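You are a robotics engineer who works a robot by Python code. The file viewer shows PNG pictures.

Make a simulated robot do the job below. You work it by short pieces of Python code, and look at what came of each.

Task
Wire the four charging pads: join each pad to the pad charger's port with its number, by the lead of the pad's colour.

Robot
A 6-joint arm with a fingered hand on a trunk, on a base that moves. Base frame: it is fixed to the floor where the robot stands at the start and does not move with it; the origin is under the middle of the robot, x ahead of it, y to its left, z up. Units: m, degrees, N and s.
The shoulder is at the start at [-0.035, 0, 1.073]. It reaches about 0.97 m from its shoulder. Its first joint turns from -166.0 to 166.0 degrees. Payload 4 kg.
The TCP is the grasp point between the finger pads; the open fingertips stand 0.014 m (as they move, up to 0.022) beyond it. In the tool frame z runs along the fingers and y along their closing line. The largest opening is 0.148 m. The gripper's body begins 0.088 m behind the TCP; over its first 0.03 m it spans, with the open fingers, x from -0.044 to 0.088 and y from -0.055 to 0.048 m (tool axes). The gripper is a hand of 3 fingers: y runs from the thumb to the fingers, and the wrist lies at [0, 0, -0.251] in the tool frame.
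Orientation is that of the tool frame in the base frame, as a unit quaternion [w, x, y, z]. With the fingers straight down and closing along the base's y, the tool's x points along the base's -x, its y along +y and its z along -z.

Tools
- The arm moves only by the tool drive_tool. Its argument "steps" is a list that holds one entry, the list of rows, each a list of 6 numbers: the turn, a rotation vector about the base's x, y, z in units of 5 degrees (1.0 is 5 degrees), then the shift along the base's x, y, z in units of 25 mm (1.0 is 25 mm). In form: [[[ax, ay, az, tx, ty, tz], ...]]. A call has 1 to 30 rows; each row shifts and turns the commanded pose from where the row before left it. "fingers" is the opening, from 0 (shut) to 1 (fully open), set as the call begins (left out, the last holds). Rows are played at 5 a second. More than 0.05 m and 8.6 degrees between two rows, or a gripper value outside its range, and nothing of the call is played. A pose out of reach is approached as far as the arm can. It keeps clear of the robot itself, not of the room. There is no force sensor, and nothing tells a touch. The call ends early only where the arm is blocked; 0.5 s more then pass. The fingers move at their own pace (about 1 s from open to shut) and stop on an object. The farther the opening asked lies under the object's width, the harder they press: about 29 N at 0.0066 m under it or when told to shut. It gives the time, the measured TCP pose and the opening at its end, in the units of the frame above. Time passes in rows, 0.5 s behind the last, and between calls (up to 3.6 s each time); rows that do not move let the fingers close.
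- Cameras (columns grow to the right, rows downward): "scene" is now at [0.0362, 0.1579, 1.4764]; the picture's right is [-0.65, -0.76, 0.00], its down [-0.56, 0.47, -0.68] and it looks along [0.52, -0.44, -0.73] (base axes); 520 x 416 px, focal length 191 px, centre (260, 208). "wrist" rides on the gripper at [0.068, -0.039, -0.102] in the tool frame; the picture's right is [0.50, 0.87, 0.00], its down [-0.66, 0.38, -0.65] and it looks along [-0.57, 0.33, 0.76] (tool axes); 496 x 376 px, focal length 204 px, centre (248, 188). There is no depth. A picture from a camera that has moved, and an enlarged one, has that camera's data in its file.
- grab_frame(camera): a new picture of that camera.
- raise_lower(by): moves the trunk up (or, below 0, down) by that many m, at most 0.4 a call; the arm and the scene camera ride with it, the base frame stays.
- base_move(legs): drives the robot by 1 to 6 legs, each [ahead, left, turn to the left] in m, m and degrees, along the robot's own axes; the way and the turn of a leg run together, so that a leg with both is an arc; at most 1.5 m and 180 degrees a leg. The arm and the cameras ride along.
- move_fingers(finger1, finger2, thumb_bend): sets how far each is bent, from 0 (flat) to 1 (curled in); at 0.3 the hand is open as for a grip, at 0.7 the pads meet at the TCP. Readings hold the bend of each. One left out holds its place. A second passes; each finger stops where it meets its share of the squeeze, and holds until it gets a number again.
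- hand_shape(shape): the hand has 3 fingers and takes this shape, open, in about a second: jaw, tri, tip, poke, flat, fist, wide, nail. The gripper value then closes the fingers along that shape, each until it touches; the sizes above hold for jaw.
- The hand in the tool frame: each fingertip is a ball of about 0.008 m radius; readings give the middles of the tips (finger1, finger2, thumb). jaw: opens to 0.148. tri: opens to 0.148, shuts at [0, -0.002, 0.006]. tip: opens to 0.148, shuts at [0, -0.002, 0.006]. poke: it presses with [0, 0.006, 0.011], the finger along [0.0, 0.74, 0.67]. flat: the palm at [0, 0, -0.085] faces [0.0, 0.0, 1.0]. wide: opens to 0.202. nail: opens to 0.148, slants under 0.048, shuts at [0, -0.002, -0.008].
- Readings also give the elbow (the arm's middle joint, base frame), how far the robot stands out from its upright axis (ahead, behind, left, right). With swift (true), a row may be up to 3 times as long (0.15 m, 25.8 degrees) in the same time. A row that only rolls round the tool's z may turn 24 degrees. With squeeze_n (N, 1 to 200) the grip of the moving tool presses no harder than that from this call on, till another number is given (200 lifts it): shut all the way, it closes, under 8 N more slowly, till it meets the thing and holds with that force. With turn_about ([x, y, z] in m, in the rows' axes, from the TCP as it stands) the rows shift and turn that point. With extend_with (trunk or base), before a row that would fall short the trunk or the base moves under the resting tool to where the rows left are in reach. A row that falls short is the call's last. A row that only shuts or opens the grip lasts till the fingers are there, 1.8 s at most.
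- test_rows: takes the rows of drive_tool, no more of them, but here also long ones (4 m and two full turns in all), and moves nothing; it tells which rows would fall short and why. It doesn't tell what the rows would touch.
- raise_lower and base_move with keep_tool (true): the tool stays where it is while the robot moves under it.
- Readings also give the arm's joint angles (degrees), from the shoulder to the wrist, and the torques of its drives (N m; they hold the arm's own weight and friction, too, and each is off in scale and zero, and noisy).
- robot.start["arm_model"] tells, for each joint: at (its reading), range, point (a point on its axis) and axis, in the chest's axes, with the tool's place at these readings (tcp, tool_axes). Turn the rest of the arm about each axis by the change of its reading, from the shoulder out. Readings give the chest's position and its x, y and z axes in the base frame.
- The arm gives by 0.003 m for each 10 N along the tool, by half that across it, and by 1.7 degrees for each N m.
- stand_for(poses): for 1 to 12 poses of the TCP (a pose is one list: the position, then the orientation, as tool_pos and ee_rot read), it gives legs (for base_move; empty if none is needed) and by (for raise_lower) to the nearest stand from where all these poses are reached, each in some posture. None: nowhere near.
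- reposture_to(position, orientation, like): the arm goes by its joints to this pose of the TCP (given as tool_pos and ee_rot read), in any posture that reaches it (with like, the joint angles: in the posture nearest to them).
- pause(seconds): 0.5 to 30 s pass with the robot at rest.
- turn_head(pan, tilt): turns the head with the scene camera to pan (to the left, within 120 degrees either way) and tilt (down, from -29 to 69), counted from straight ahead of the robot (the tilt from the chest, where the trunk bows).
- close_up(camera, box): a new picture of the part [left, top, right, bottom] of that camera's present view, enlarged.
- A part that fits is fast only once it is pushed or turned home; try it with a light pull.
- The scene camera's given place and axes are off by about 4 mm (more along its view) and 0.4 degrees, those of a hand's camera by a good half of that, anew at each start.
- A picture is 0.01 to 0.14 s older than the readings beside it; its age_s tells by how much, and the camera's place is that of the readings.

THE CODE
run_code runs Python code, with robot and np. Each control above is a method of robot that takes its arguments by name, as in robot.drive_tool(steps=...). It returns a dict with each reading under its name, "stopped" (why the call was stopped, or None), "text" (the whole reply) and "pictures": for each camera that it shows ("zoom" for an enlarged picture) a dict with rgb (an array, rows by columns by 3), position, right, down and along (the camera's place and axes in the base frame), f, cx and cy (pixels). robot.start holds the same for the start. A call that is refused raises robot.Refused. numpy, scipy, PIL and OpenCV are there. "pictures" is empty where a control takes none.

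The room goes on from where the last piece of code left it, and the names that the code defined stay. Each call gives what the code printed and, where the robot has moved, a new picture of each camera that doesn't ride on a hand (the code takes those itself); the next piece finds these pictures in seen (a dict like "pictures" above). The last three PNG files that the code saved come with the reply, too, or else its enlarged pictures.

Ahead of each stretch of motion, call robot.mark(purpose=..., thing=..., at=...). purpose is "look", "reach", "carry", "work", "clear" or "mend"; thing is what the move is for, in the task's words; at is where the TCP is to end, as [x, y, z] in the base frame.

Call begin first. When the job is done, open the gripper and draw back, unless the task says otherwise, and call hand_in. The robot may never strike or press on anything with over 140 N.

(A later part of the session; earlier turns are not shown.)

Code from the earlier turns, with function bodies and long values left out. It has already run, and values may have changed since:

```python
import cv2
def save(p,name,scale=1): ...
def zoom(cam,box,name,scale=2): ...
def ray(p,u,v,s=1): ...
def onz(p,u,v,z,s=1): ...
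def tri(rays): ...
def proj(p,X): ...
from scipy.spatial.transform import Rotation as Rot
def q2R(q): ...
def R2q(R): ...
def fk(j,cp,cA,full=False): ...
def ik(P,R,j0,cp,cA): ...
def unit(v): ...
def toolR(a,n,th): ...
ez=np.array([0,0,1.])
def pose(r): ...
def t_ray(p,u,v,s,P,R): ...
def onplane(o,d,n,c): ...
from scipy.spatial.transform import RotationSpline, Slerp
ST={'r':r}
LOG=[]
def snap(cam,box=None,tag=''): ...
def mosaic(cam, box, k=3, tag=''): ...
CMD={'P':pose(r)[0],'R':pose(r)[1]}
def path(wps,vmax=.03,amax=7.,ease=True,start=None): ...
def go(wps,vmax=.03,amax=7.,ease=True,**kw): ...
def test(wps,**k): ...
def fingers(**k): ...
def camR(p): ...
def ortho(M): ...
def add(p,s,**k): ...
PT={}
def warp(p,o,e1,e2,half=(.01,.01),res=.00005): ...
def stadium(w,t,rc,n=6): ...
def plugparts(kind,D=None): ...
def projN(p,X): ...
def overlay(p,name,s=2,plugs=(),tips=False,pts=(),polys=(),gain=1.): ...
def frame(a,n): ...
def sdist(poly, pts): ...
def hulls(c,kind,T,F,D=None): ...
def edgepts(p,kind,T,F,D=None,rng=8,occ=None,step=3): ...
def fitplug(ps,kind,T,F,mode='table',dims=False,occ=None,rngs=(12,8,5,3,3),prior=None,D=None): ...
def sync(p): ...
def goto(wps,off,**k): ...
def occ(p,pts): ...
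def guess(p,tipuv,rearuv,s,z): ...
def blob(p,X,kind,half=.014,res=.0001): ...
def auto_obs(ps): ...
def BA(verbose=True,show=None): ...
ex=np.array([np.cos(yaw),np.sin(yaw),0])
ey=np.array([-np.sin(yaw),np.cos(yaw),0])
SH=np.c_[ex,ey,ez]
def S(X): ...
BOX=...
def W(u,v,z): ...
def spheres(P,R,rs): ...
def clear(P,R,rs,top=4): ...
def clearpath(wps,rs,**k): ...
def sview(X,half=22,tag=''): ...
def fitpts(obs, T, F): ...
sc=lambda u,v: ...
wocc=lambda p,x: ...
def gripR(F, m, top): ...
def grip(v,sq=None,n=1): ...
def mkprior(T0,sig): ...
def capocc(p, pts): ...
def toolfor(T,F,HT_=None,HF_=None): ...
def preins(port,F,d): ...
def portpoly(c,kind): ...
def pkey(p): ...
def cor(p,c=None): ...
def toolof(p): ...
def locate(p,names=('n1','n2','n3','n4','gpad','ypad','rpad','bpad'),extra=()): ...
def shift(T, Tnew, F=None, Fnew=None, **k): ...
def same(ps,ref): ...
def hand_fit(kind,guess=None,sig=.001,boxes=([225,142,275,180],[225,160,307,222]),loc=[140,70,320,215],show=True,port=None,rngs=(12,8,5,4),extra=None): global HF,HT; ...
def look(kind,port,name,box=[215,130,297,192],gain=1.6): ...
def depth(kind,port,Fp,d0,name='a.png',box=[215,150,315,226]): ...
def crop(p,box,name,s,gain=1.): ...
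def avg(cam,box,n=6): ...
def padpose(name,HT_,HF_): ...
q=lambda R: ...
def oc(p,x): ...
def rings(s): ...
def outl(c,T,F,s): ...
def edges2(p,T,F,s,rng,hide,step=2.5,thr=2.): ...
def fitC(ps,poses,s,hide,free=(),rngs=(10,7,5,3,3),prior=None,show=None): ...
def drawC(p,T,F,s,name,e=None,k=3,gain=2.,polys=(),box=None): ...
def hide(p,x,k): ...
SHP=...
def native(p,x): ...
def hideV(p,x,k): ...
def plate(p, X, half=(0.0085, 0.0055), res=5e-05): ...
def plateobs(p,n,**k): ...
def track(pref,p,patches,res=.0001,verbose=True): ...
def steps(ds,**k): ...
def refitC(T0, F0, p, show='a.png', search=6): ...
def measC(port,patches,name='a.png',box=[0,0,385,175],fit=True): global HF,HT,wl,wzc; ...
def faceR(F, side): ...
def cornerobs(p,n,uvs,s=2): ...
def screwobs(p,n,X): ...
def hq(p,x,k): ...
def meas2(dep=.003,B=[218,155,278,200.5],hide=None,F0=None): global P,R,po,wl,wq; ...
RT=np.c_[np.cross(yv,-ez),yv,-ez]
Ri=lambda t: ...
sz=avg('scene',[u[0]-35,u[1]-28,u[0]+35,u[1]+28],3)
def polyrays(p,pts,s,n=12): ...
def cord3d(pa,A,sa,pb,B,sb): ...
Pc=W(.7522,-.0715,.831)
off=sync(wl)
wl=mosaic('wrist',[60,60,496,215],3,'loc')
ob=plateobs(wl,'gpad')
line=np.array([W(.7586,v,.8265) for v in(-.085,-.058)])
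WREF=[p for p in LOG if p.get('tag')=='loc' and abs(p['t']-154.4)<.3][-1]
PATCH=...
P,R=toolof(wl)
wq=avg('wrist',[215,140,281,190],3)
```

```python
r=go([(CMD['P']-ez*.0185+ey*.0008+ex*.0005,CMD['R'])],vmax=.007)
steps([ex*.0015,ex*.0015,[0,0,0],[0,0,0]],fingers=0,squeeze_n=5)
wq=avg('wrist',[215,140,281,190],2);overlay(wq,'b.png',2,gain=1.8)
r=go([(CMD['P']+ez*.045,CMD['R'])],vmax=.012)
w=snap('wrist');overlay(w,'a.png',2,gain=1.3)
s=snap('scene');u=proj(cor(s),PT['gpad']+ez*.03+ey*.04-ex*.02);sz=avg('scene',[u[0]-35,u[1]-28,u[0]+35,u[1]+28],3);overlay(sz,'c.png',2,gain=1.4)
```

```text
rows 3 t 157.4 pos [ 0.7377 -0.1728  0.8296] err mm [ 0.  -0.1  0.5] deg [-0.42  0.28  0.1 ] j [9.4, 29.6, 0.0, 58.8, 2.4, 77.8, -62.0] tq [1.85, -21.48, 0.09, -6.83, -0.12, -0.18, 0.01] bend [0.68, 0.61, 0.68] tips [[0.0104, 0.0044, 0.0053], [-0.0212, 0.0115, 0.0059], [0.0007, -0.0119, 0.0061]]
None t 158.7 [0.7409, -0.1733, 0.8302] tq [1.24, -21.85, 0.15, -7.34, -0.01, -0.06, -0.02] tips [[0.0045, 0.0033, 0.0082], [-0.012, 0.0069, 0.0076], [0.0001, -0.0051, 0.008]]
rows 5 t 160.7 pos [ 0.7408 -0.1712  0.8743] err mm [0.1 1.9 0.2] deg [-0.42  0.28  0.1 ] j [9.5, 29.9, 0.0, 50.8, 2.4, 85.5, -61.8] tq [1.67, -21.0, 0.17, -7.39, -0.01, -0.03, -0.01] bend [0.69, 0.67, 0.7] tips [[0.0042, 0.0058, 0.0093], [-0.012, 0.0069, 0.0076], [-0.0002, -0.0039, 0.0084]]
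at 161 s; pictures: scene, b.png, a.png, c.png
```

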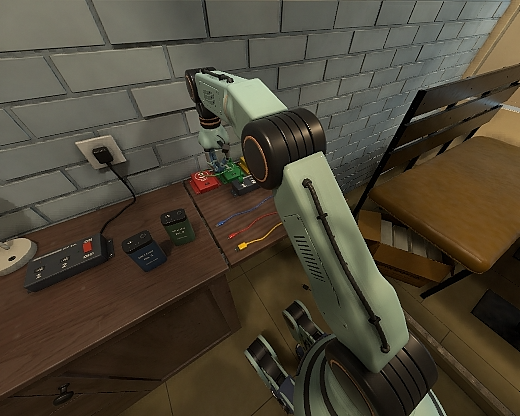

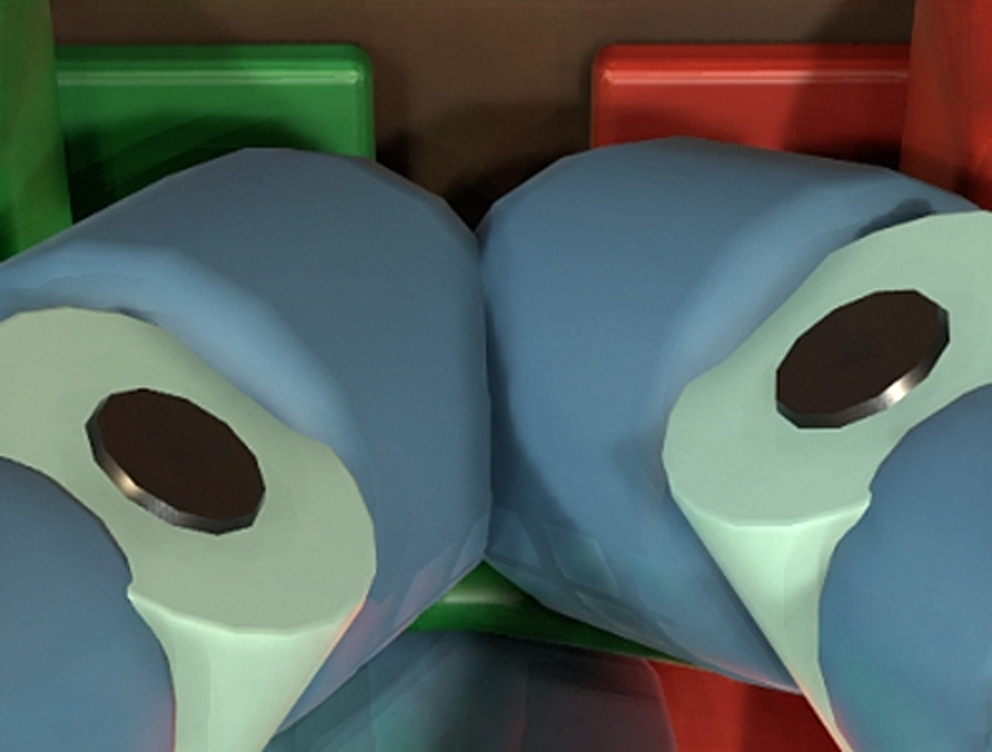

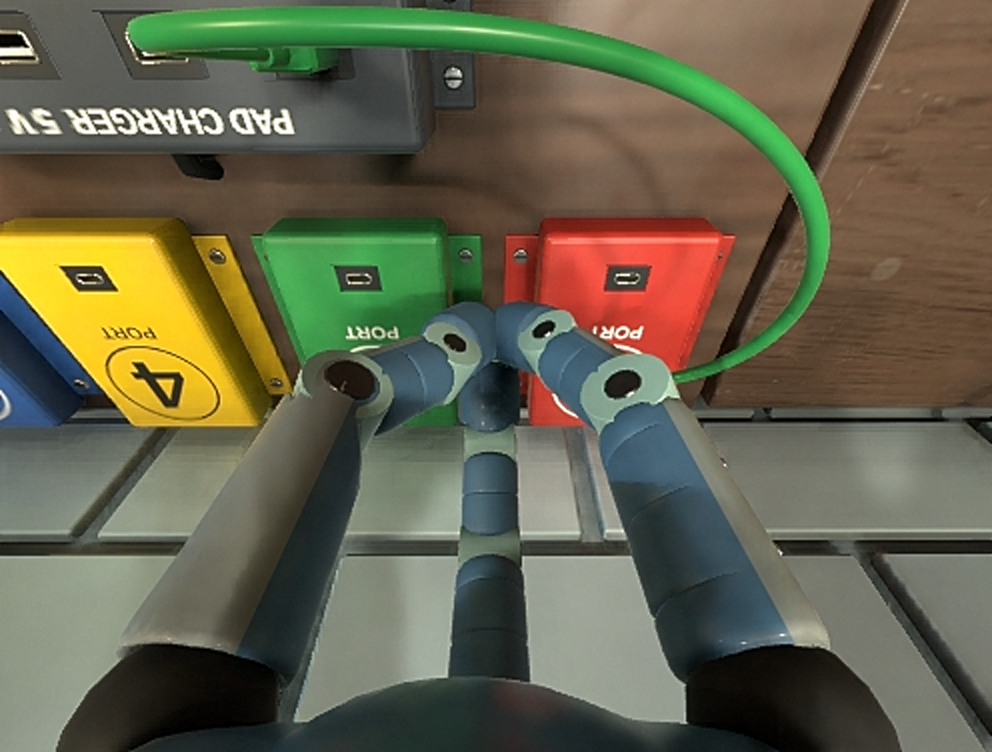

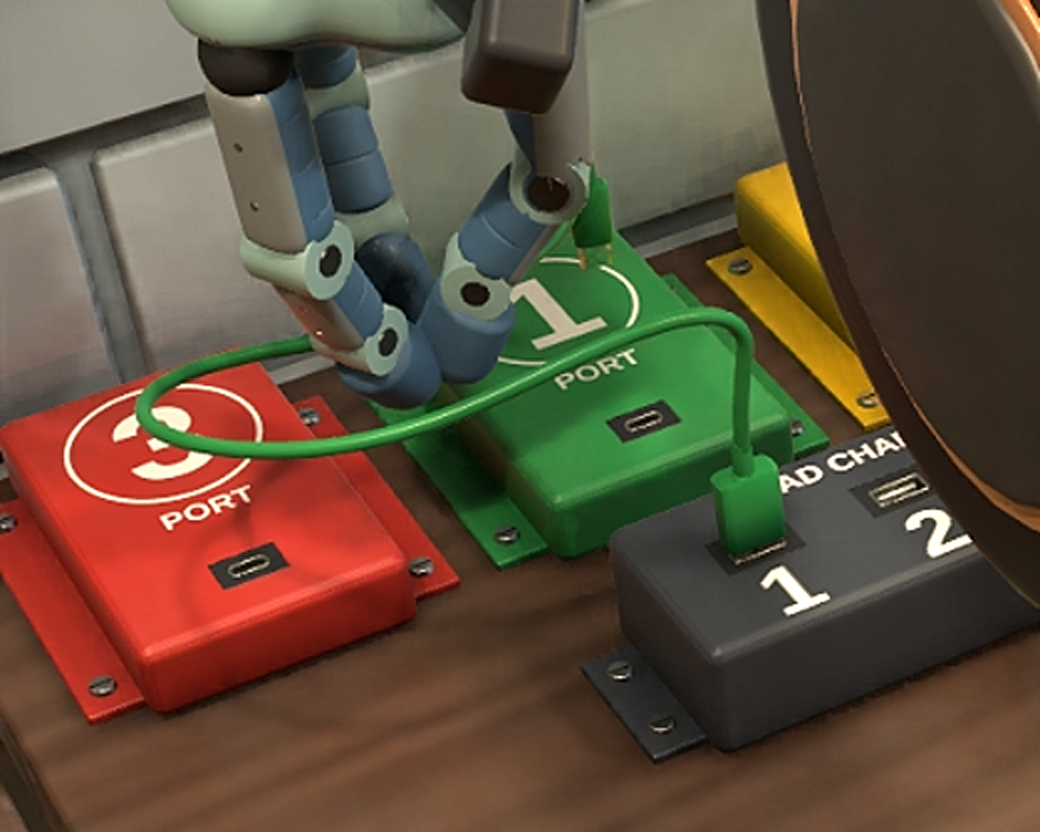

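```python
P,R=toolof(w);pin=P+R@[-.005,.003,.006];o,d=ray(cor(sz),590,183,2)
ts=np.linspace(.6,1.0,2000);X=o+ts[:,None]*d;e_=np.linalg.norm(X-pin,axis=1);print(e_.min(),[S(X[i]-pin).round(3) for i in np.where(np.diff(np.sign(e_-.062)))[0]])
Rz=lambda a:Rot.from_rotvec(ez*np.radians(a)).as_matrix()
off=sync(w)
wps=[(W(.75,-.10,.95),Rz(-5)@RT),(W(.715,-.165,1.02),Rz(-35)@RT),(W(.63,-.19,1.03),Rz(-75)@RT),(W(.54,-.15,.96),Rz(-100)@RT),(W(.475,-.112,.86),Rz(-105)@RT)]
test(wps)
r=goto(wps,(off[0],np.eye(3)),vmax=.025,amax=7)
w=snap('wrist');overlay(w,'a.png',2,gain=1.3)
s=snap('scene');u=proj(cor(s),W(.53,-.11,.85));sz=avg('scene',[u[0]-60,u[1]-48,u[0]+60,u[1]+48],3);overlay(sz,'c.png',2,gain=1.4)
```

```text
0.05561503187867754 [array([-0.024, -0.04 ,  0.04 ]), array([ 0.019, -0.058,  0.011])]
21 would fall short: row 6 (row 6: joint 5 at its end (1 is at the shoulder); short by 0.006 m and 2.0 degrees; another posture of the arm reaches the last pose; with extend_with the robot looks for a place from which the rows are in reach)
fingertips at the last pose, as now bent (base frame): [[0.462, -0.174, 0.851], [0.45, -0.184, 0.853], [0.453, -0.169, 0.852]]
0 [ 0.741 -0.173  0.874] [ 10.  30.   0.  51.   3.  85. -62.] 0.0
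4 [ 0.723 -0.213  0.972] [ 15.  33.   0.  29.   4. 104. -54.] 0.0
8 [ 0.674 -0.263  1.023] [ 22.  27.   0.  31.   6. 108. -30.] 0.0
12 [ 0.608 -0.272  1.03 ] [27. 12.  0. 57.  6. 98. -6.] 0.0
16 [ 0.52  -0.224  0.966] [25. -6.  0. 93.  6. 80. 21.] 0.0
20 [ 0.461 -0.179  0.871] [ 20. -14.   0. 117.   5.  63.  31.] 0.0
21 [ 0.456 -0.174  0.86 ] [ 19. -14.   0. 120.   5.  61.  32.] 0.0
rows 24 t 166.2 pos [ 0.4566 -0.173   0.8608] err mm [0.4 2.5 0.8] deg [ 0.15 -0.07 -0.15] j [18.9, -14.2, 0.0, 119.6, 5.4, 61.4, 32.0] tq [0.62, -8.02, 0.09, -7.15, -0.04, -0.08, -0.01] bend [0.69, 0.67, 0.7] tips [[0.0041, 0.003, 0.009], [-0.0122, 0.0077, 0.0065], [-0.0002, -0.0049, 0.0079]]
at 166 s; pictures: scene, a.png, c.png
```

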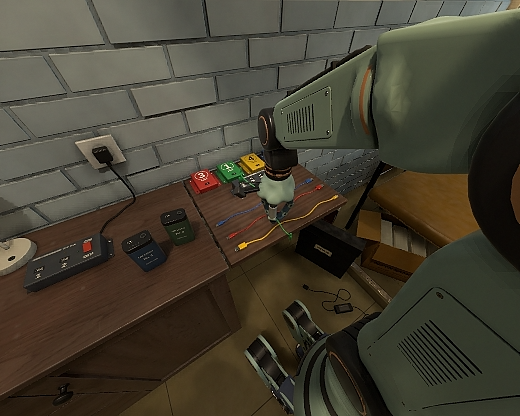

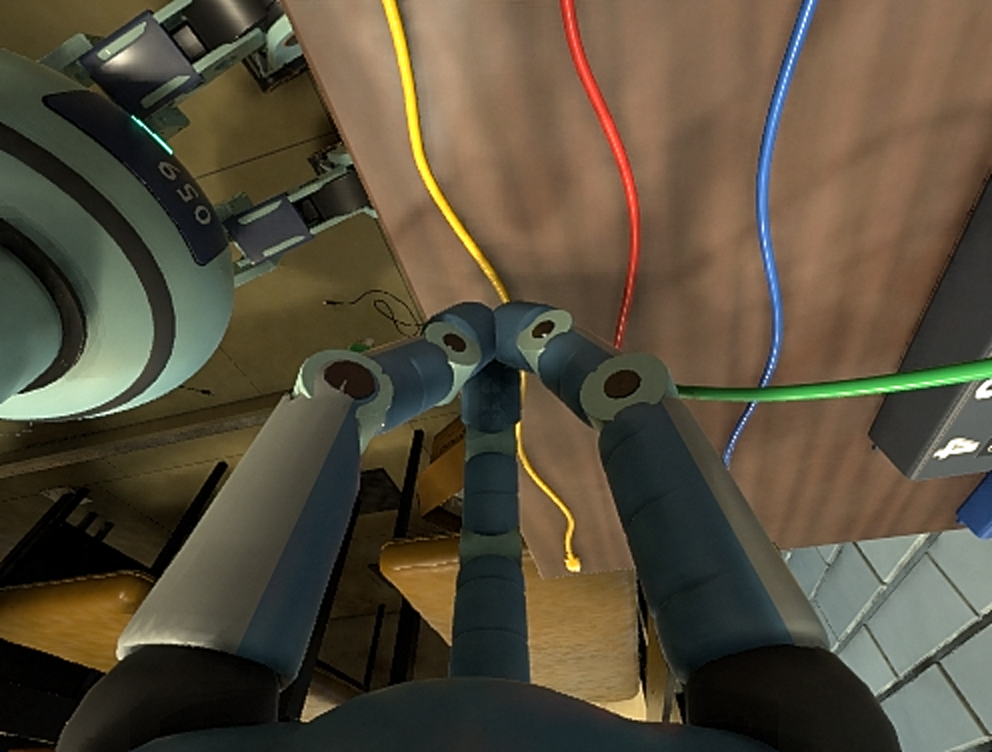

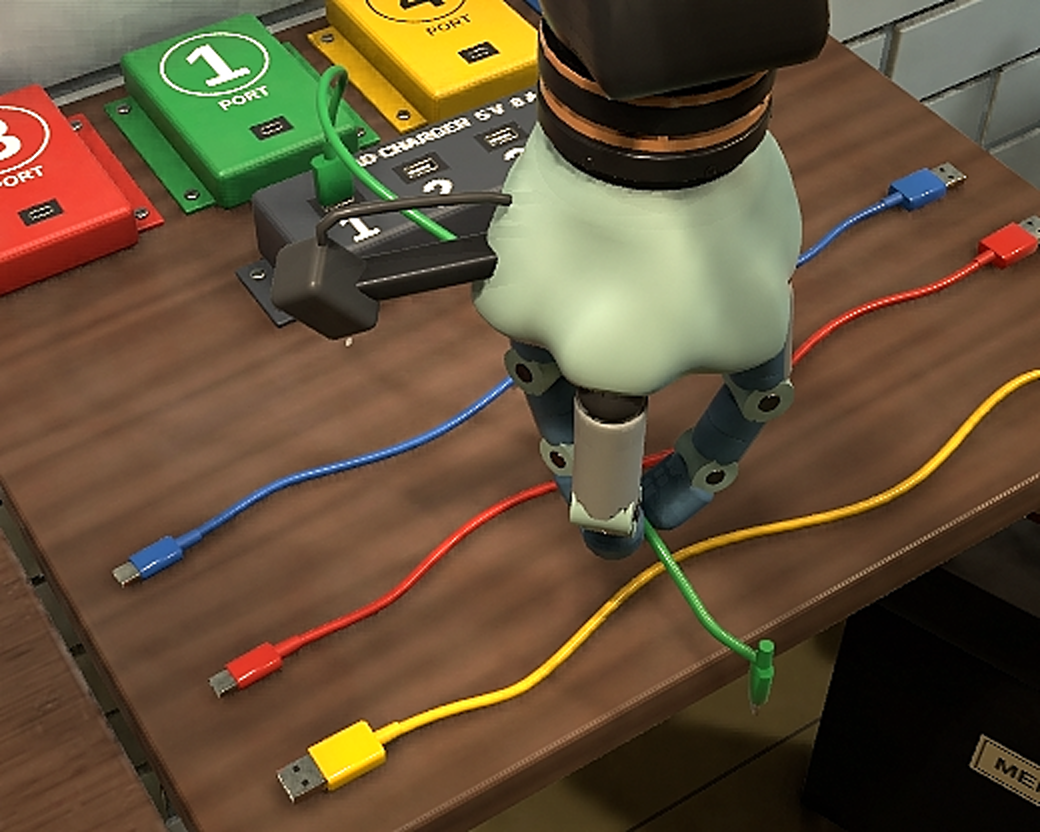

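```python
wq=avg('wrist',[150,150,216,200],3);overlay(wq,'a.png',2,gain=2.)
u0=np.array([762,678])/2;o,d=ray(cor(sz),*u0);u=proj(cor(s),o+d*.6);sz2=avg('scene',[u[0]-15,u[1]-12,u[0]+15,u[1]+12],6);overlay(sz2,'b.png',2,gain=1.8)
X,e=tri([ray(cor(w),360,346,2),ray(cor(sz),761,695,2)]);print(S(X),e)
```

```text
[ 0.4105 -0.1252  0.8144] [0.0016421144087573085, 0.0016421144087572402]
at 166 s; pictures: a.png, b.png
```

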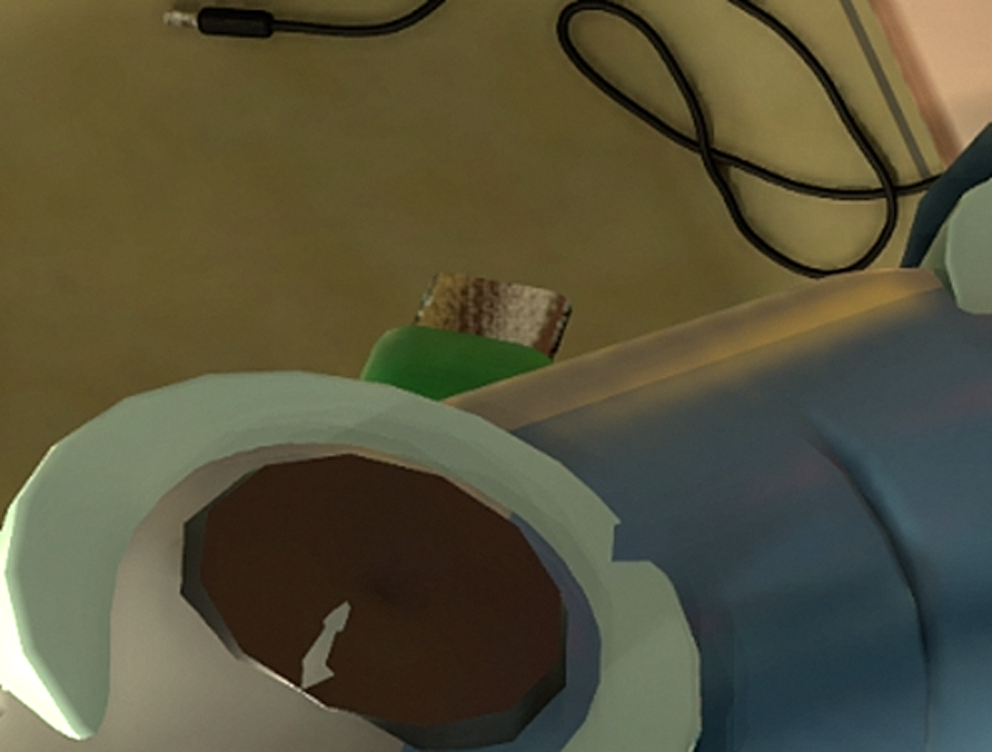

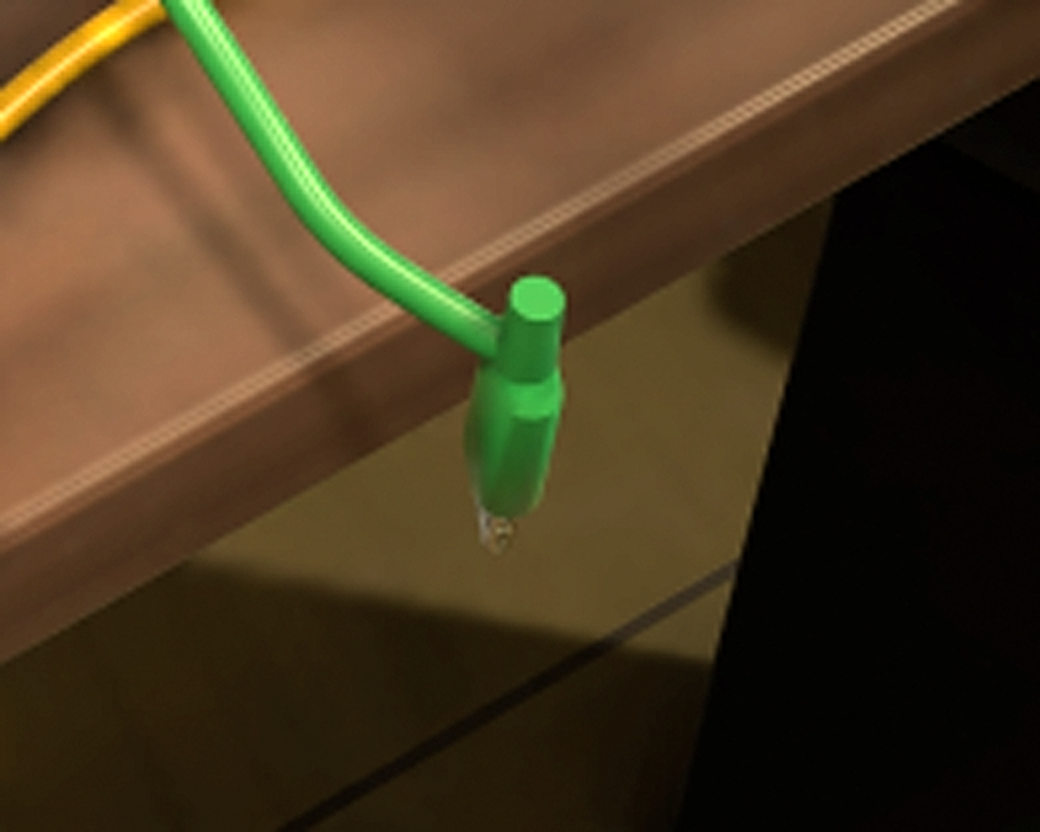

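```python
Xt,e=tri([ray(cor(wq),505,283,2),ray(cor(sz2),497,530,2)]);print('tip',S(Xt),e)
A=onz(cor(wq),440,272,Xt[2],2);B=onz(cor(wq),572,295,Xt[2],2);print('wide',SH.T@unit(B-A))
off=sync(w);Rr=Rz(-105)@RT
r=goto([(W(.470,-.112,.84),Rr),(W(.466,-.112,.8225),Rr)],(off[0],np.eye(3)),vmax=.012)
steps([[0,0,0],[0,0,0]],fingers=.1)
RC=toolR(-ez,-ex,90)
sl=Slerp([0,1],Rot.from_matrix([Rr,RC]));Ri=lambda t:sl(t).as_matrix()
r=goto([(W(.462,-.112,.85),Rr),(W(.435,-.115,.865),Ri(.5)),(W(.41,-.115,.86),RC)],(off[0],np.eye(3)),vmax=.018,amax=7,fingers=.14)
w=snap('wrist');overlay(w,'a.png',2,gain=1.3)
s=snap('scene');u=proj(cor(s),W(.53,-.11,.85));sz=avg('scene',[u[0]-60,u[1]-48,u[0]+60,u[1]+48],3);overlay(sz,'c.png',2,gain=1.4)
```

```text
tip [ 0.4113 -0.1255  0.8063] [0.0007402935168027235, 0.0007402935168027307]
wide [ 0.8846 -0.4663  0.    ]
rows 4 t 167.5 pos [ 0.4476 -0.1748  0.8236] err mm [0.5 1.3 0.8] deg [ 0.25 -0.04 -0.15] j [19.1, -12.7, 0.0, 124.8, 5.9, 54.9, 30.9] tq [1.01, -8.64, 0.11, -6.78, -0.01, -0.15, 0.0] bend [0.69, 0.67, 0.7] tips [[0.0041, 0.003, 0.009], [-0.0122, 0.0077, 0.0065], [-0.0002, -0.0049, 0.0079]]
None t 168.7 [0.4464, -0.1741, 0.8234] tq [1.11, -7.55, 0.31, -6.83, 0.04, -0.08, 0.01] tips [[0.014, 0.0085, 0.0057], [-0.0143, 0.0076, 0.005], [-0.0012, -0.0161, 0.0057]]
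rows 9 t 170.1 pos [ 0.422  -0.1743  0.8656] err mm [30.8 -2.7  5.3] deg [  0.09   0.08 -26.91] j [21.4, -19.1, 0.0, 124.1, 5.9, 62.1, 10.9] tq [0.48, -5.64, 0.11, -6.64, 0.05, -0.19, 0.02] bend [0.65, 0.64, 0.64] tips [[0.016, 0.0092, 0.0068], [-0.0156, 0.0086, 0.006], [0.0001, -0.0188, 0.0061]]
at 170 s; pictures: scene, a.png, c.png
```

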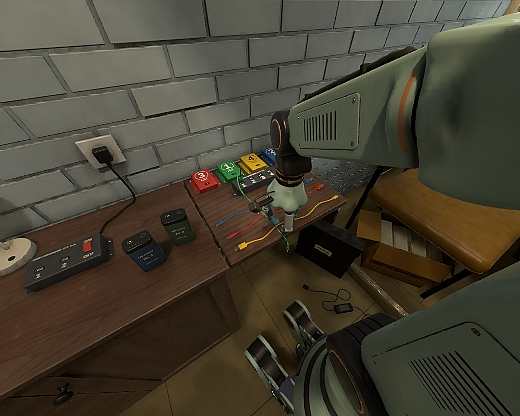

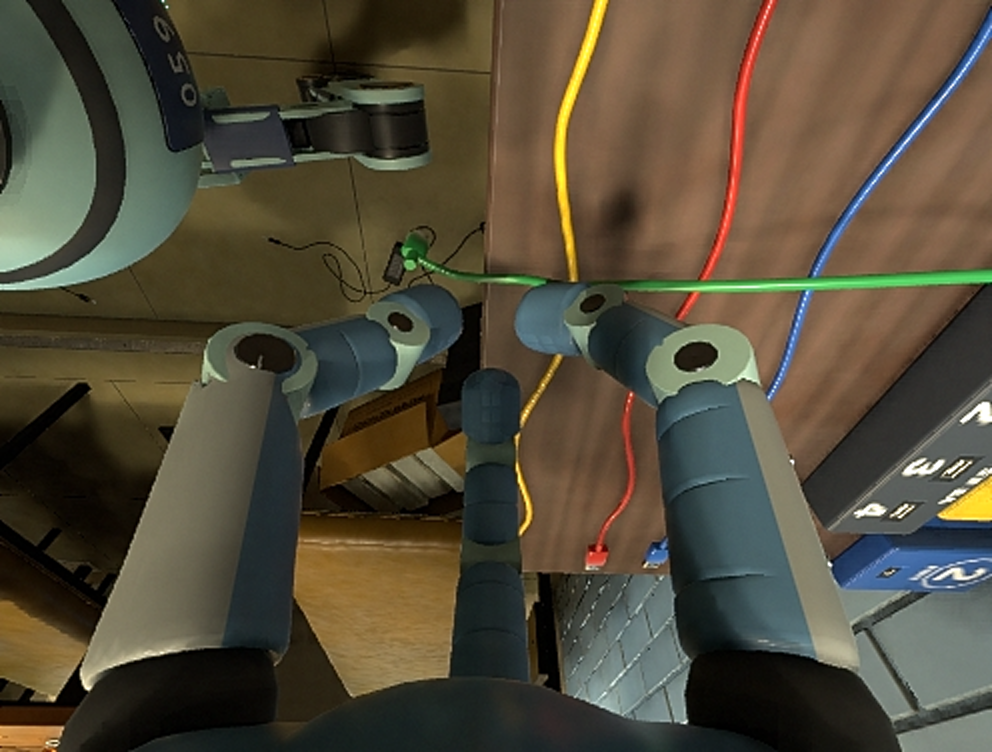

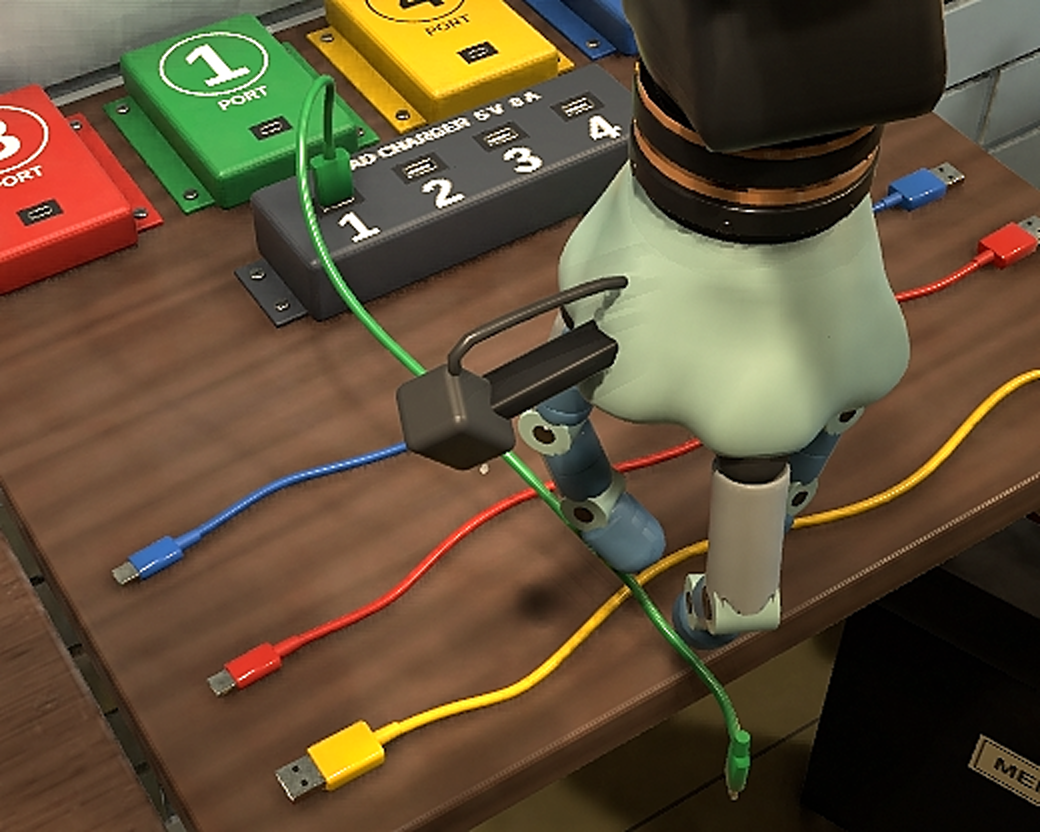

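```python
print(ST['r']['text'])
CMD['P'],CMD['R']=pose(ST['r'])
X,e=tri([ray(cor(w),410,264,2),ray(cor(sz),741,736,2)]);print('relief top',S(X),e)
u0=proj(cor(w),X-ez*.015);wq=avg('wrist',[u0[0]-22,u0[1]-16.7,u0[0]+22,u0[1]+16.7],5)
u=proj(cor(s),X-ez*.015);sz2=avg('scene',[u[0]-12,u[1]-9.6,u[0]+12,u[1]+9.6],6)
overlay(wq,'a.png',2,gain=2.);overlay(sz2,'b.png',2,gain=1.8)
```

```text
t: 170.1
tool_pos: [0.422, -0.1743, 0.8656]
ee_rot: [-0.001, 0.885, 0.465, 0.0]
width: 0.0206
shape: jaw
bend: [0.65, 0.64, 0.64]
fingertips: [[0.016, 0.0092, 0.0068], [-0.0156, 0.0086, 0.006], [0.0001, -0.0188, 0.0061]]
joint angles: [21.4, -19.1, 0.0, 124.1, 5.9, 62.1, 10.9]
joint torques: [0.48, -5.64, 0.11, -6.64, 0.05, -0.19, 0.02]
elbow: [0.1227, -0.0511, 1.2473]
out of reach, approached as far as the arm can: row 5 (row 5: the arm would meet the robot's body; short by 0.005 m and 4.0 degrees)
joints allow a turn about the tool's z of: [160.0, -180.0]
trunk travel left (down, up): [-0.025, 0.292]
robot x, y, heading: [0.1291, -0.0757, -0.1]
stands out: [0.351, 0.311, 0.359, 0.26]
chest position: [0.0843, -0.0804, 0.877]
chest axes: [[0.9702, 0.0, -0.2423], [0.0, 1.0, 0.0], [0.2423, 0.0, 0.9702]]
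head pan, tilt: [-40.4, 47.0]
relief top [ 0.4055 -0.115   0.8062] [0.0009348833733203826, 0.0009348833733203585]
at 170 s; pictures: a.png, b.png
```

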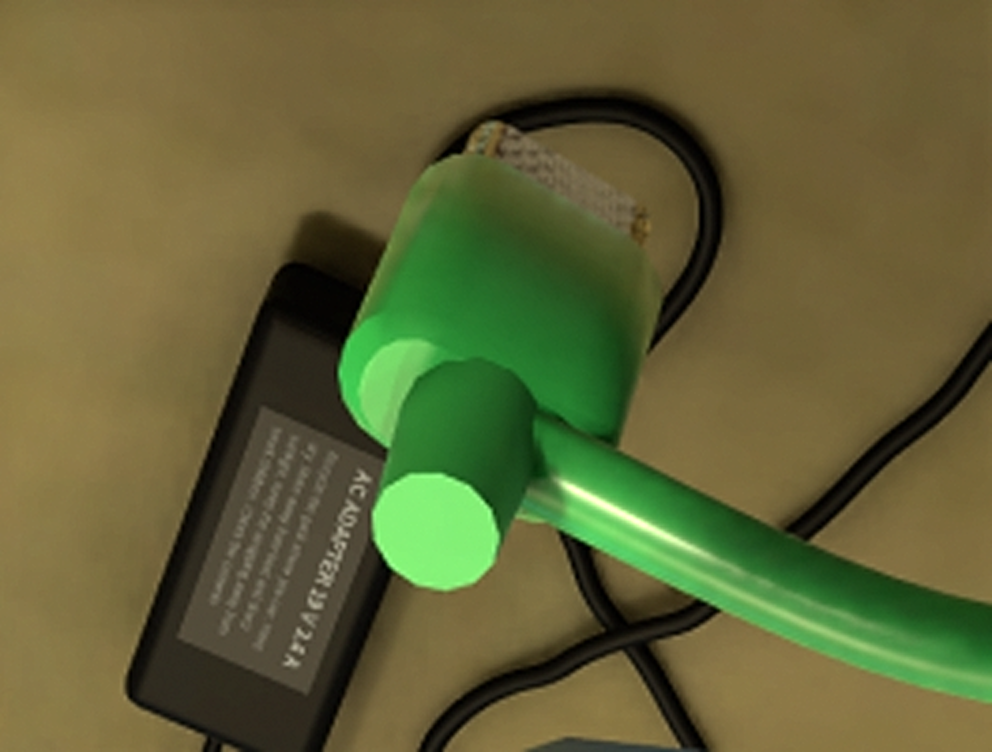

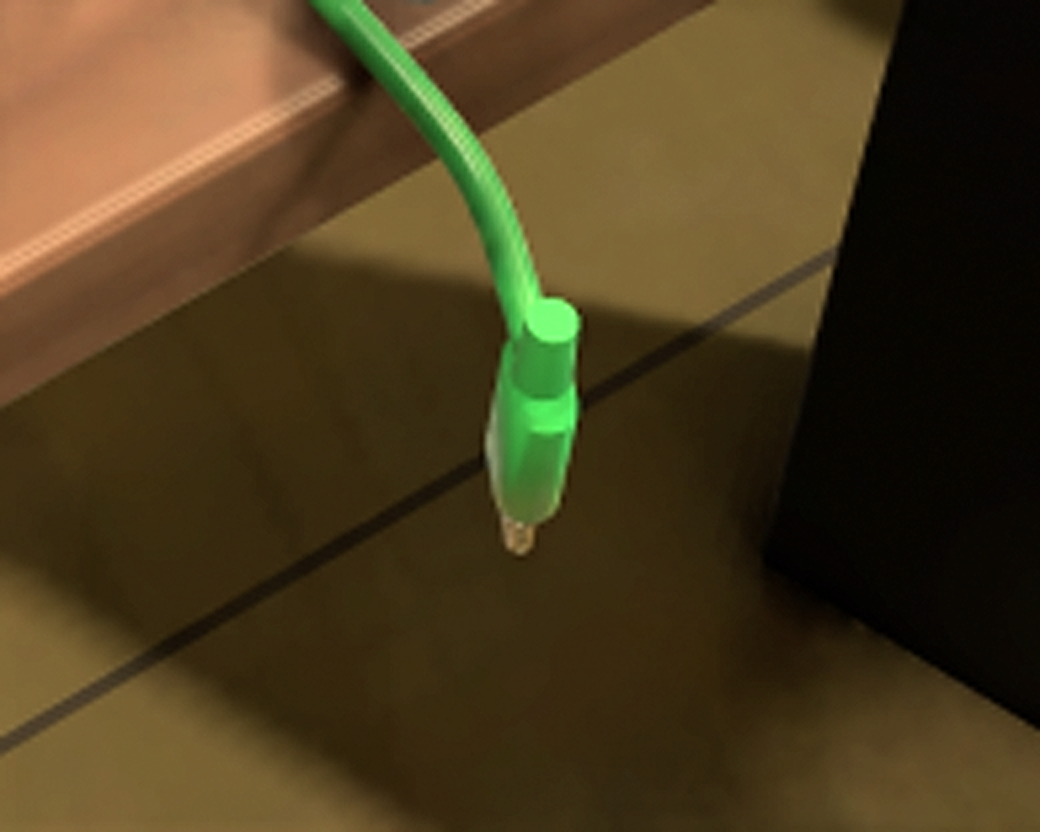

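```python
def go(wps,vmax=.03,amax=7.,ease=True,check=True,**kw):
    rows,pp,rr=path(wps,vmax,amax,ease)
    if check:
        t=robot.test_rows(steps=[rows[:30].tolist()])['text']
        if 'every row is in reach' not in t: raise RuntimeError(t)
    for i in range(0,len(rows),30):
        r=robot.drive_tool(steps=[rows[i:i+30].tolist()],**kw);ST['r']=r
        k=min(i+30,len(rows));CMD['P'],CMD['R']=pp[k],rr[k]
        if r['stopped'] or 'out of reach' in r['text']:
            CMD['P'],CMD['R']=pose(r);raise RuntimeError('STOPPED '+str(r['stopped'])+r['text'])
    P,R=pose(r)
    print('rows',len(rows),'t',r['t'],'pos',P,'err mm',((P-CMD['P'])*1000).round(1),'deg',np.degrees(Rot.from_matrix(R@CMD['R'].T).as_rotvec()).round(2),'j',r['joint angles'],'tq',r['joint torques'],'bend',r['bend'],'tips',r['fingertips'])
    return r
def ok(wps,**k):
    rows,pp,rr=path(wps,**k);t=robot.test_rows(steps=[rows[:30].tolist()])['text'];return t.split('\n')[0][:110]
az=lambda a:ex*np.cos(np.radians(a))+ey*np.sin(np.radians(a))
T0=X-ez*.0327;F0=frame(-ez,az(55))
(po,),_=fitC([wq],[(T0,F0)],SHP,lambda p,x,k:(x[:,0]>262)&(x[:,1]>200),rngs=(14,10,7,5,3),show=['a.png']);Tg,Fg=po
nz=np.degrees(np.arctan2(Fg[:,1]@ey,Fg[:,1]@ex));print(S(Tg),(SH.T@Fg).round(3),nz)
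def leanR(thumb,laz,m):
    # hand above the plug, thumb at azimuth 'thumb', wrist leaning m degrees toward azimuth 'laz'
    return Rot.from_rotvec(np.cross(ez,az(laz))*np.radians(m)).as_matrix()@toolR(-ez,az(thumb),90)
R0=CMD['R']
for laz,m in ((90,0),(90,4),(90,7),(110,7),(140,8),(90,10)):
    Rg=leanR(nz-8,laz,m);Pg=Tg+ez*.0188-Rg@[0,-.001,.006]
    Rm=Rot.from_rotvec(np.cross(ez,az(laz))*np.radians(m)).as_matrix()@Rz(-50)@R0
    print(laz,m,clear(Pg,Rg,[.018]*3,2),ok([(CMD['P']+[-.01,.01,0],Rm),(Pg+ez*.04,Rg),(Pg,Rg)]))
```

```text
med res 0.37 n 356 {}
[ 0.4055 -0.1146  0.773 ] [[-0.866  0.5    0.001]
 [ 0.5    0.866  0.004]
 [ 0.001  0.004 -1.   ]] 60.01940244484127
90 0 [(np.float64(4.9), 'dj2', 'shelf'), (np.float64(7.9), 'cap2', 'shelf')] would fall short: row 12, 13, 15, 16 (row 12: the arm would meet the robot's body; short by 0.004 m and 5.0 de
90 4 [(np.float64(3.9), 'dj2', 'shelf'), (np.float64(7.9), 'cap2', 'shelf')] every row is in reach
90 7 [(np.float64(3.3), 'dj2', 'shelf'), (np.float64(7.9), 'cap2', 'shelf')] every row is in reach
110 7 [(np.float64(4.4), 'dj2', 'shelf'), (np.float64(8.2), 'cap2', 'shelf')] every row is in reach
140 8 [(np.float64(6.5), 'dj2', 'shelf'), (np.float64(8.9), 'cap2', 'shelf')] every row is in reach
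90 10 [(np.float64(2.7), 'dj2', 'shelf'), (np.float64(7.9), 'cap2', 'shelf')] every row is in reach
at 170 s; pictures: scene, a.png
```

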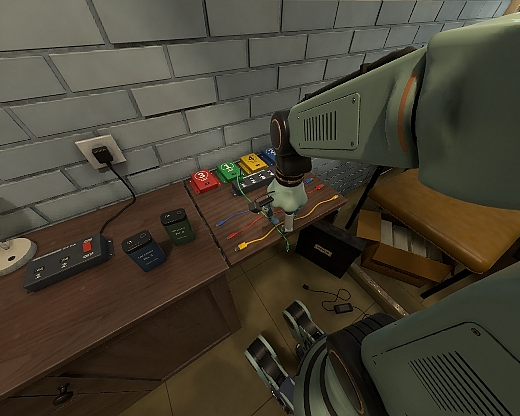

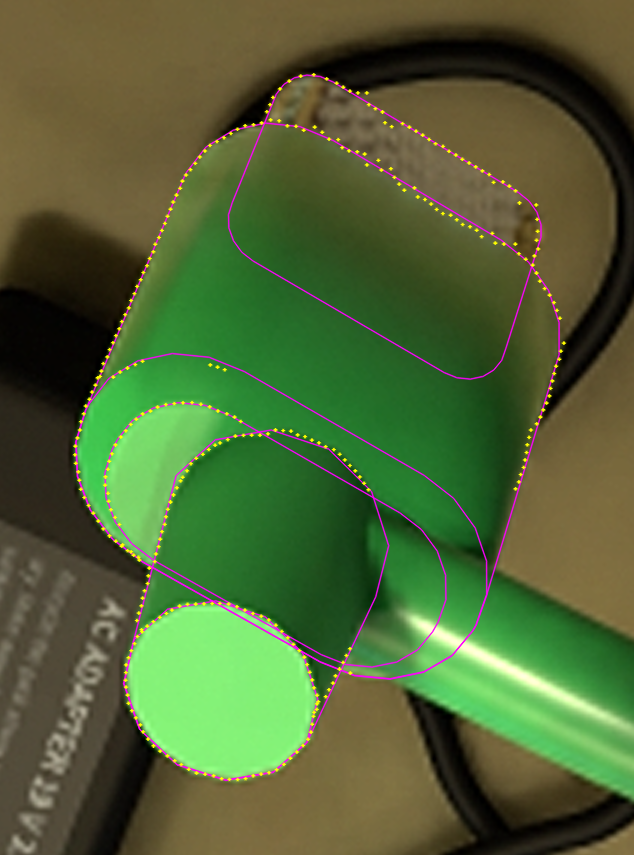

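```python
laz,m=110,5
Rg=leanR(51,laz,m);Pg=Tg+ez*.0186-Rg@[0,-.001,.006]
Rm=Rot.from_rotvec(np.cross(ez,az(laz))*np.radians(m)).as_matrix()@Rz(-45)@R0
robot.mark(purpose='reach',thing='green lead, small plug',at=[float(x) for x in Pg])
off=sync(w);print(off[0]*1000)
r=goto([(CMD['P']+[-.015,.006,-.005],Rm),(Pg+ez*.04,Rg),(Pg+ez*.024,Rg)],off,vmax=.015,amax=8)
w=snap('wrist');u0=proj(cor(w),Tg+ez*.016);wq=avg('wrist',[u0[0]-33,u0[1]-25,u0[0]+33,u0[1]+25],4)
overlay(w,'b.png',2,[('C',Tg,Fg)],gain=1.3);overlay(wq,'c.png',2,[('C',Tg,Fg)],gain=2.)
```

```text
[ 1.2751 -1.9929  0.9407]
rows 15 t 173.6 pos [ 0.3858 -0.1683  0.8208] err mm [-1.2  1.4 -1.7] deg [ 0.1  -0.05 -0.  ] j [17.5, -23.2, 0.0, 136.1, -0.3, 51.2, 120.0] tq [0.7, -4.93, 0.26, -6.5, 0.01, -0.25, -0.04] bend [0.65, 0.64, 0.64] tips [[0.016, 0.0092, 0.0068], [-0.0156, 0.0086, 0.006], [0.0001, -0.0188, 0.0061]]
at 174 s; pictures: scene, b.png, c.png
```

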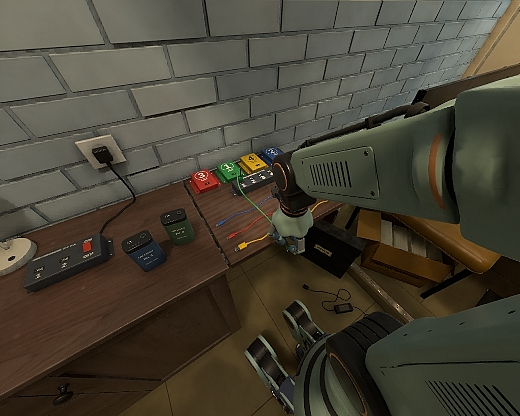

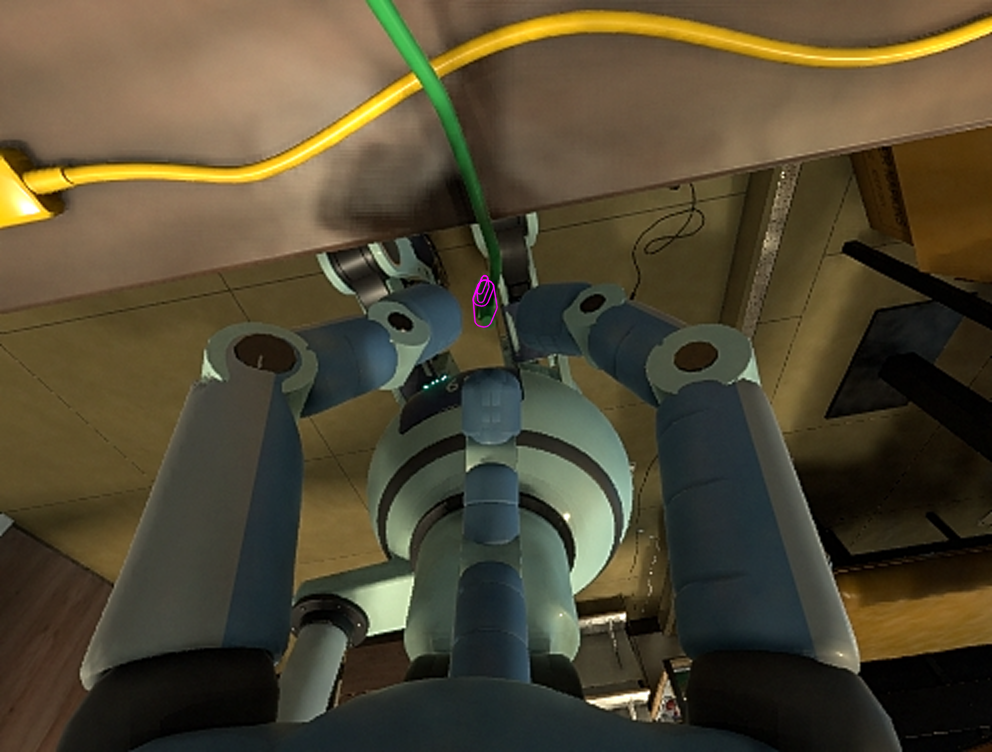

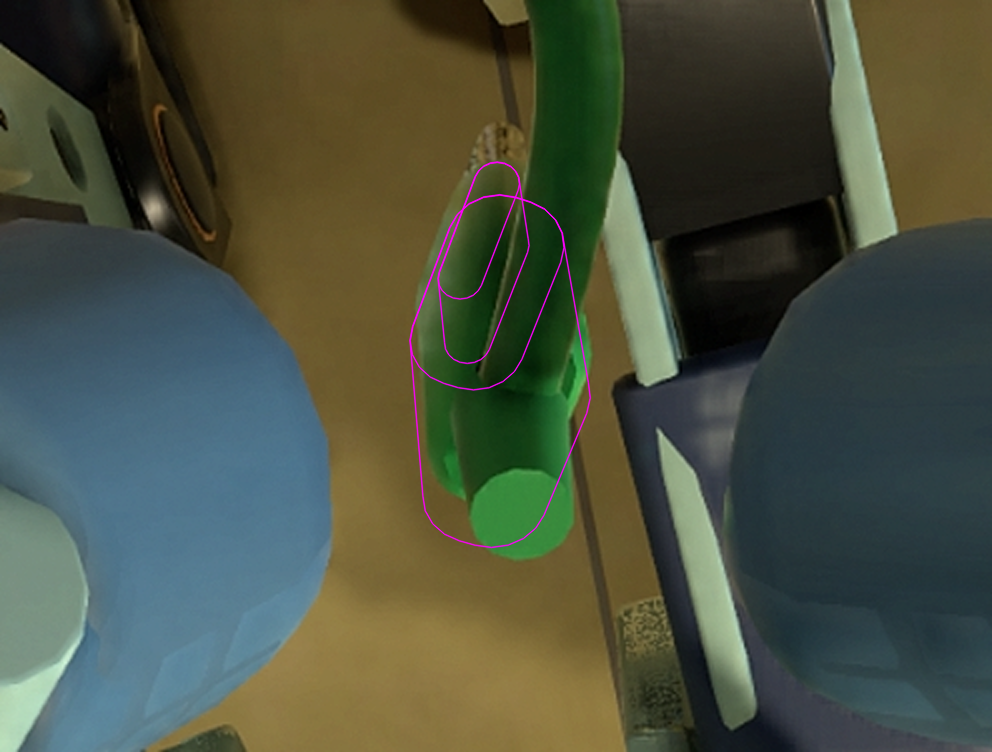

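```python
def initC(p,uv,T,F,s=2):
    o,d=ray(cor(p),*uv,s);X=T-F[:,2]*SHP['L3']*1e-3;return T+o+d*np.linalg.norm(X-o)-X
def cordmask(poly,s=2):
    from matplotlib.path import Path
    return Path(np.array(poly)/s)
def inpoly(x,poly,s=2):
    c=(np.array(poly,np.float32)/s).reshape(-1,1,2);return np.array([cv2.pointPolygonTest(c,(float(a),float(b)),False)>=0 for a,b in x],bool)
(po,),_=fitC([wq],[(initC(wq,(521,514),Tg,Fg),Fg)],SHP,lambda p,x,k:inpoly(x,[(515,0),(630,0),(620,200),(578,340),(566,405),(468,385),(500,250)]),rngs=(8,6,4,3),show=['a.png'],prior=lambda i,T,F:np.tile(F[:2,2]/.01,6))
Tg2,Fg2=po;print(S(Tg2),(SH.T@Fg2).round(3))
off=sync(wq);Pg=Tg2+ez*.0186-Rg@[0,-.001,.006];print(off[0]*1000,clear(Pg,Rg,[.0186]*3,2))
r=goto([(Pg,Rg)],off,vmax=.007)
w=snap('wrist');wq=avg('wrist',[212,140,284,194.6],4);P,R=toolof(wq)
overlay(w,'b.png',2,gain=1.3);overlay(wq,'c.png',2,[('C',Tg2,Fg2)],gain=2.)
```

```text
med res 0.34 n 249 {}
[ 0.4077 -0.1152  0.7732] [[-0.877  0.481  0.004]
 [ 0.481  0.877  0.001]
 [-0.003  0.003 -1.   ]]
[ 0.9303 -1.7798  1.1036] [(np.float64(2.1), 'dj2', 'shelf'), (np.float64(5.2), 'cap2', 'shelf')]
rows 4 t 174.8 pos [ 0.3868 -0.1694  0.7976] err mm [-2.   1.  -1.3] deg [ 0.05 -0.1  -0.03] j [17.2, -20.4, 0.0, 138.1, -0.4, 46.4, 120.3] tq [1.23, -5.54, 0.06, -5.98, 0.02, -0.22, -0.08] bend [0.65, 0.64, 0.64] tips [[0.016, 0.0092, 0.0068], [-0.0156, 0.0086, 0.006], [0.0001, -0.0188, 0.0061]]
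at 175 s; pictures: scene, a.png, b.png, c.png
```

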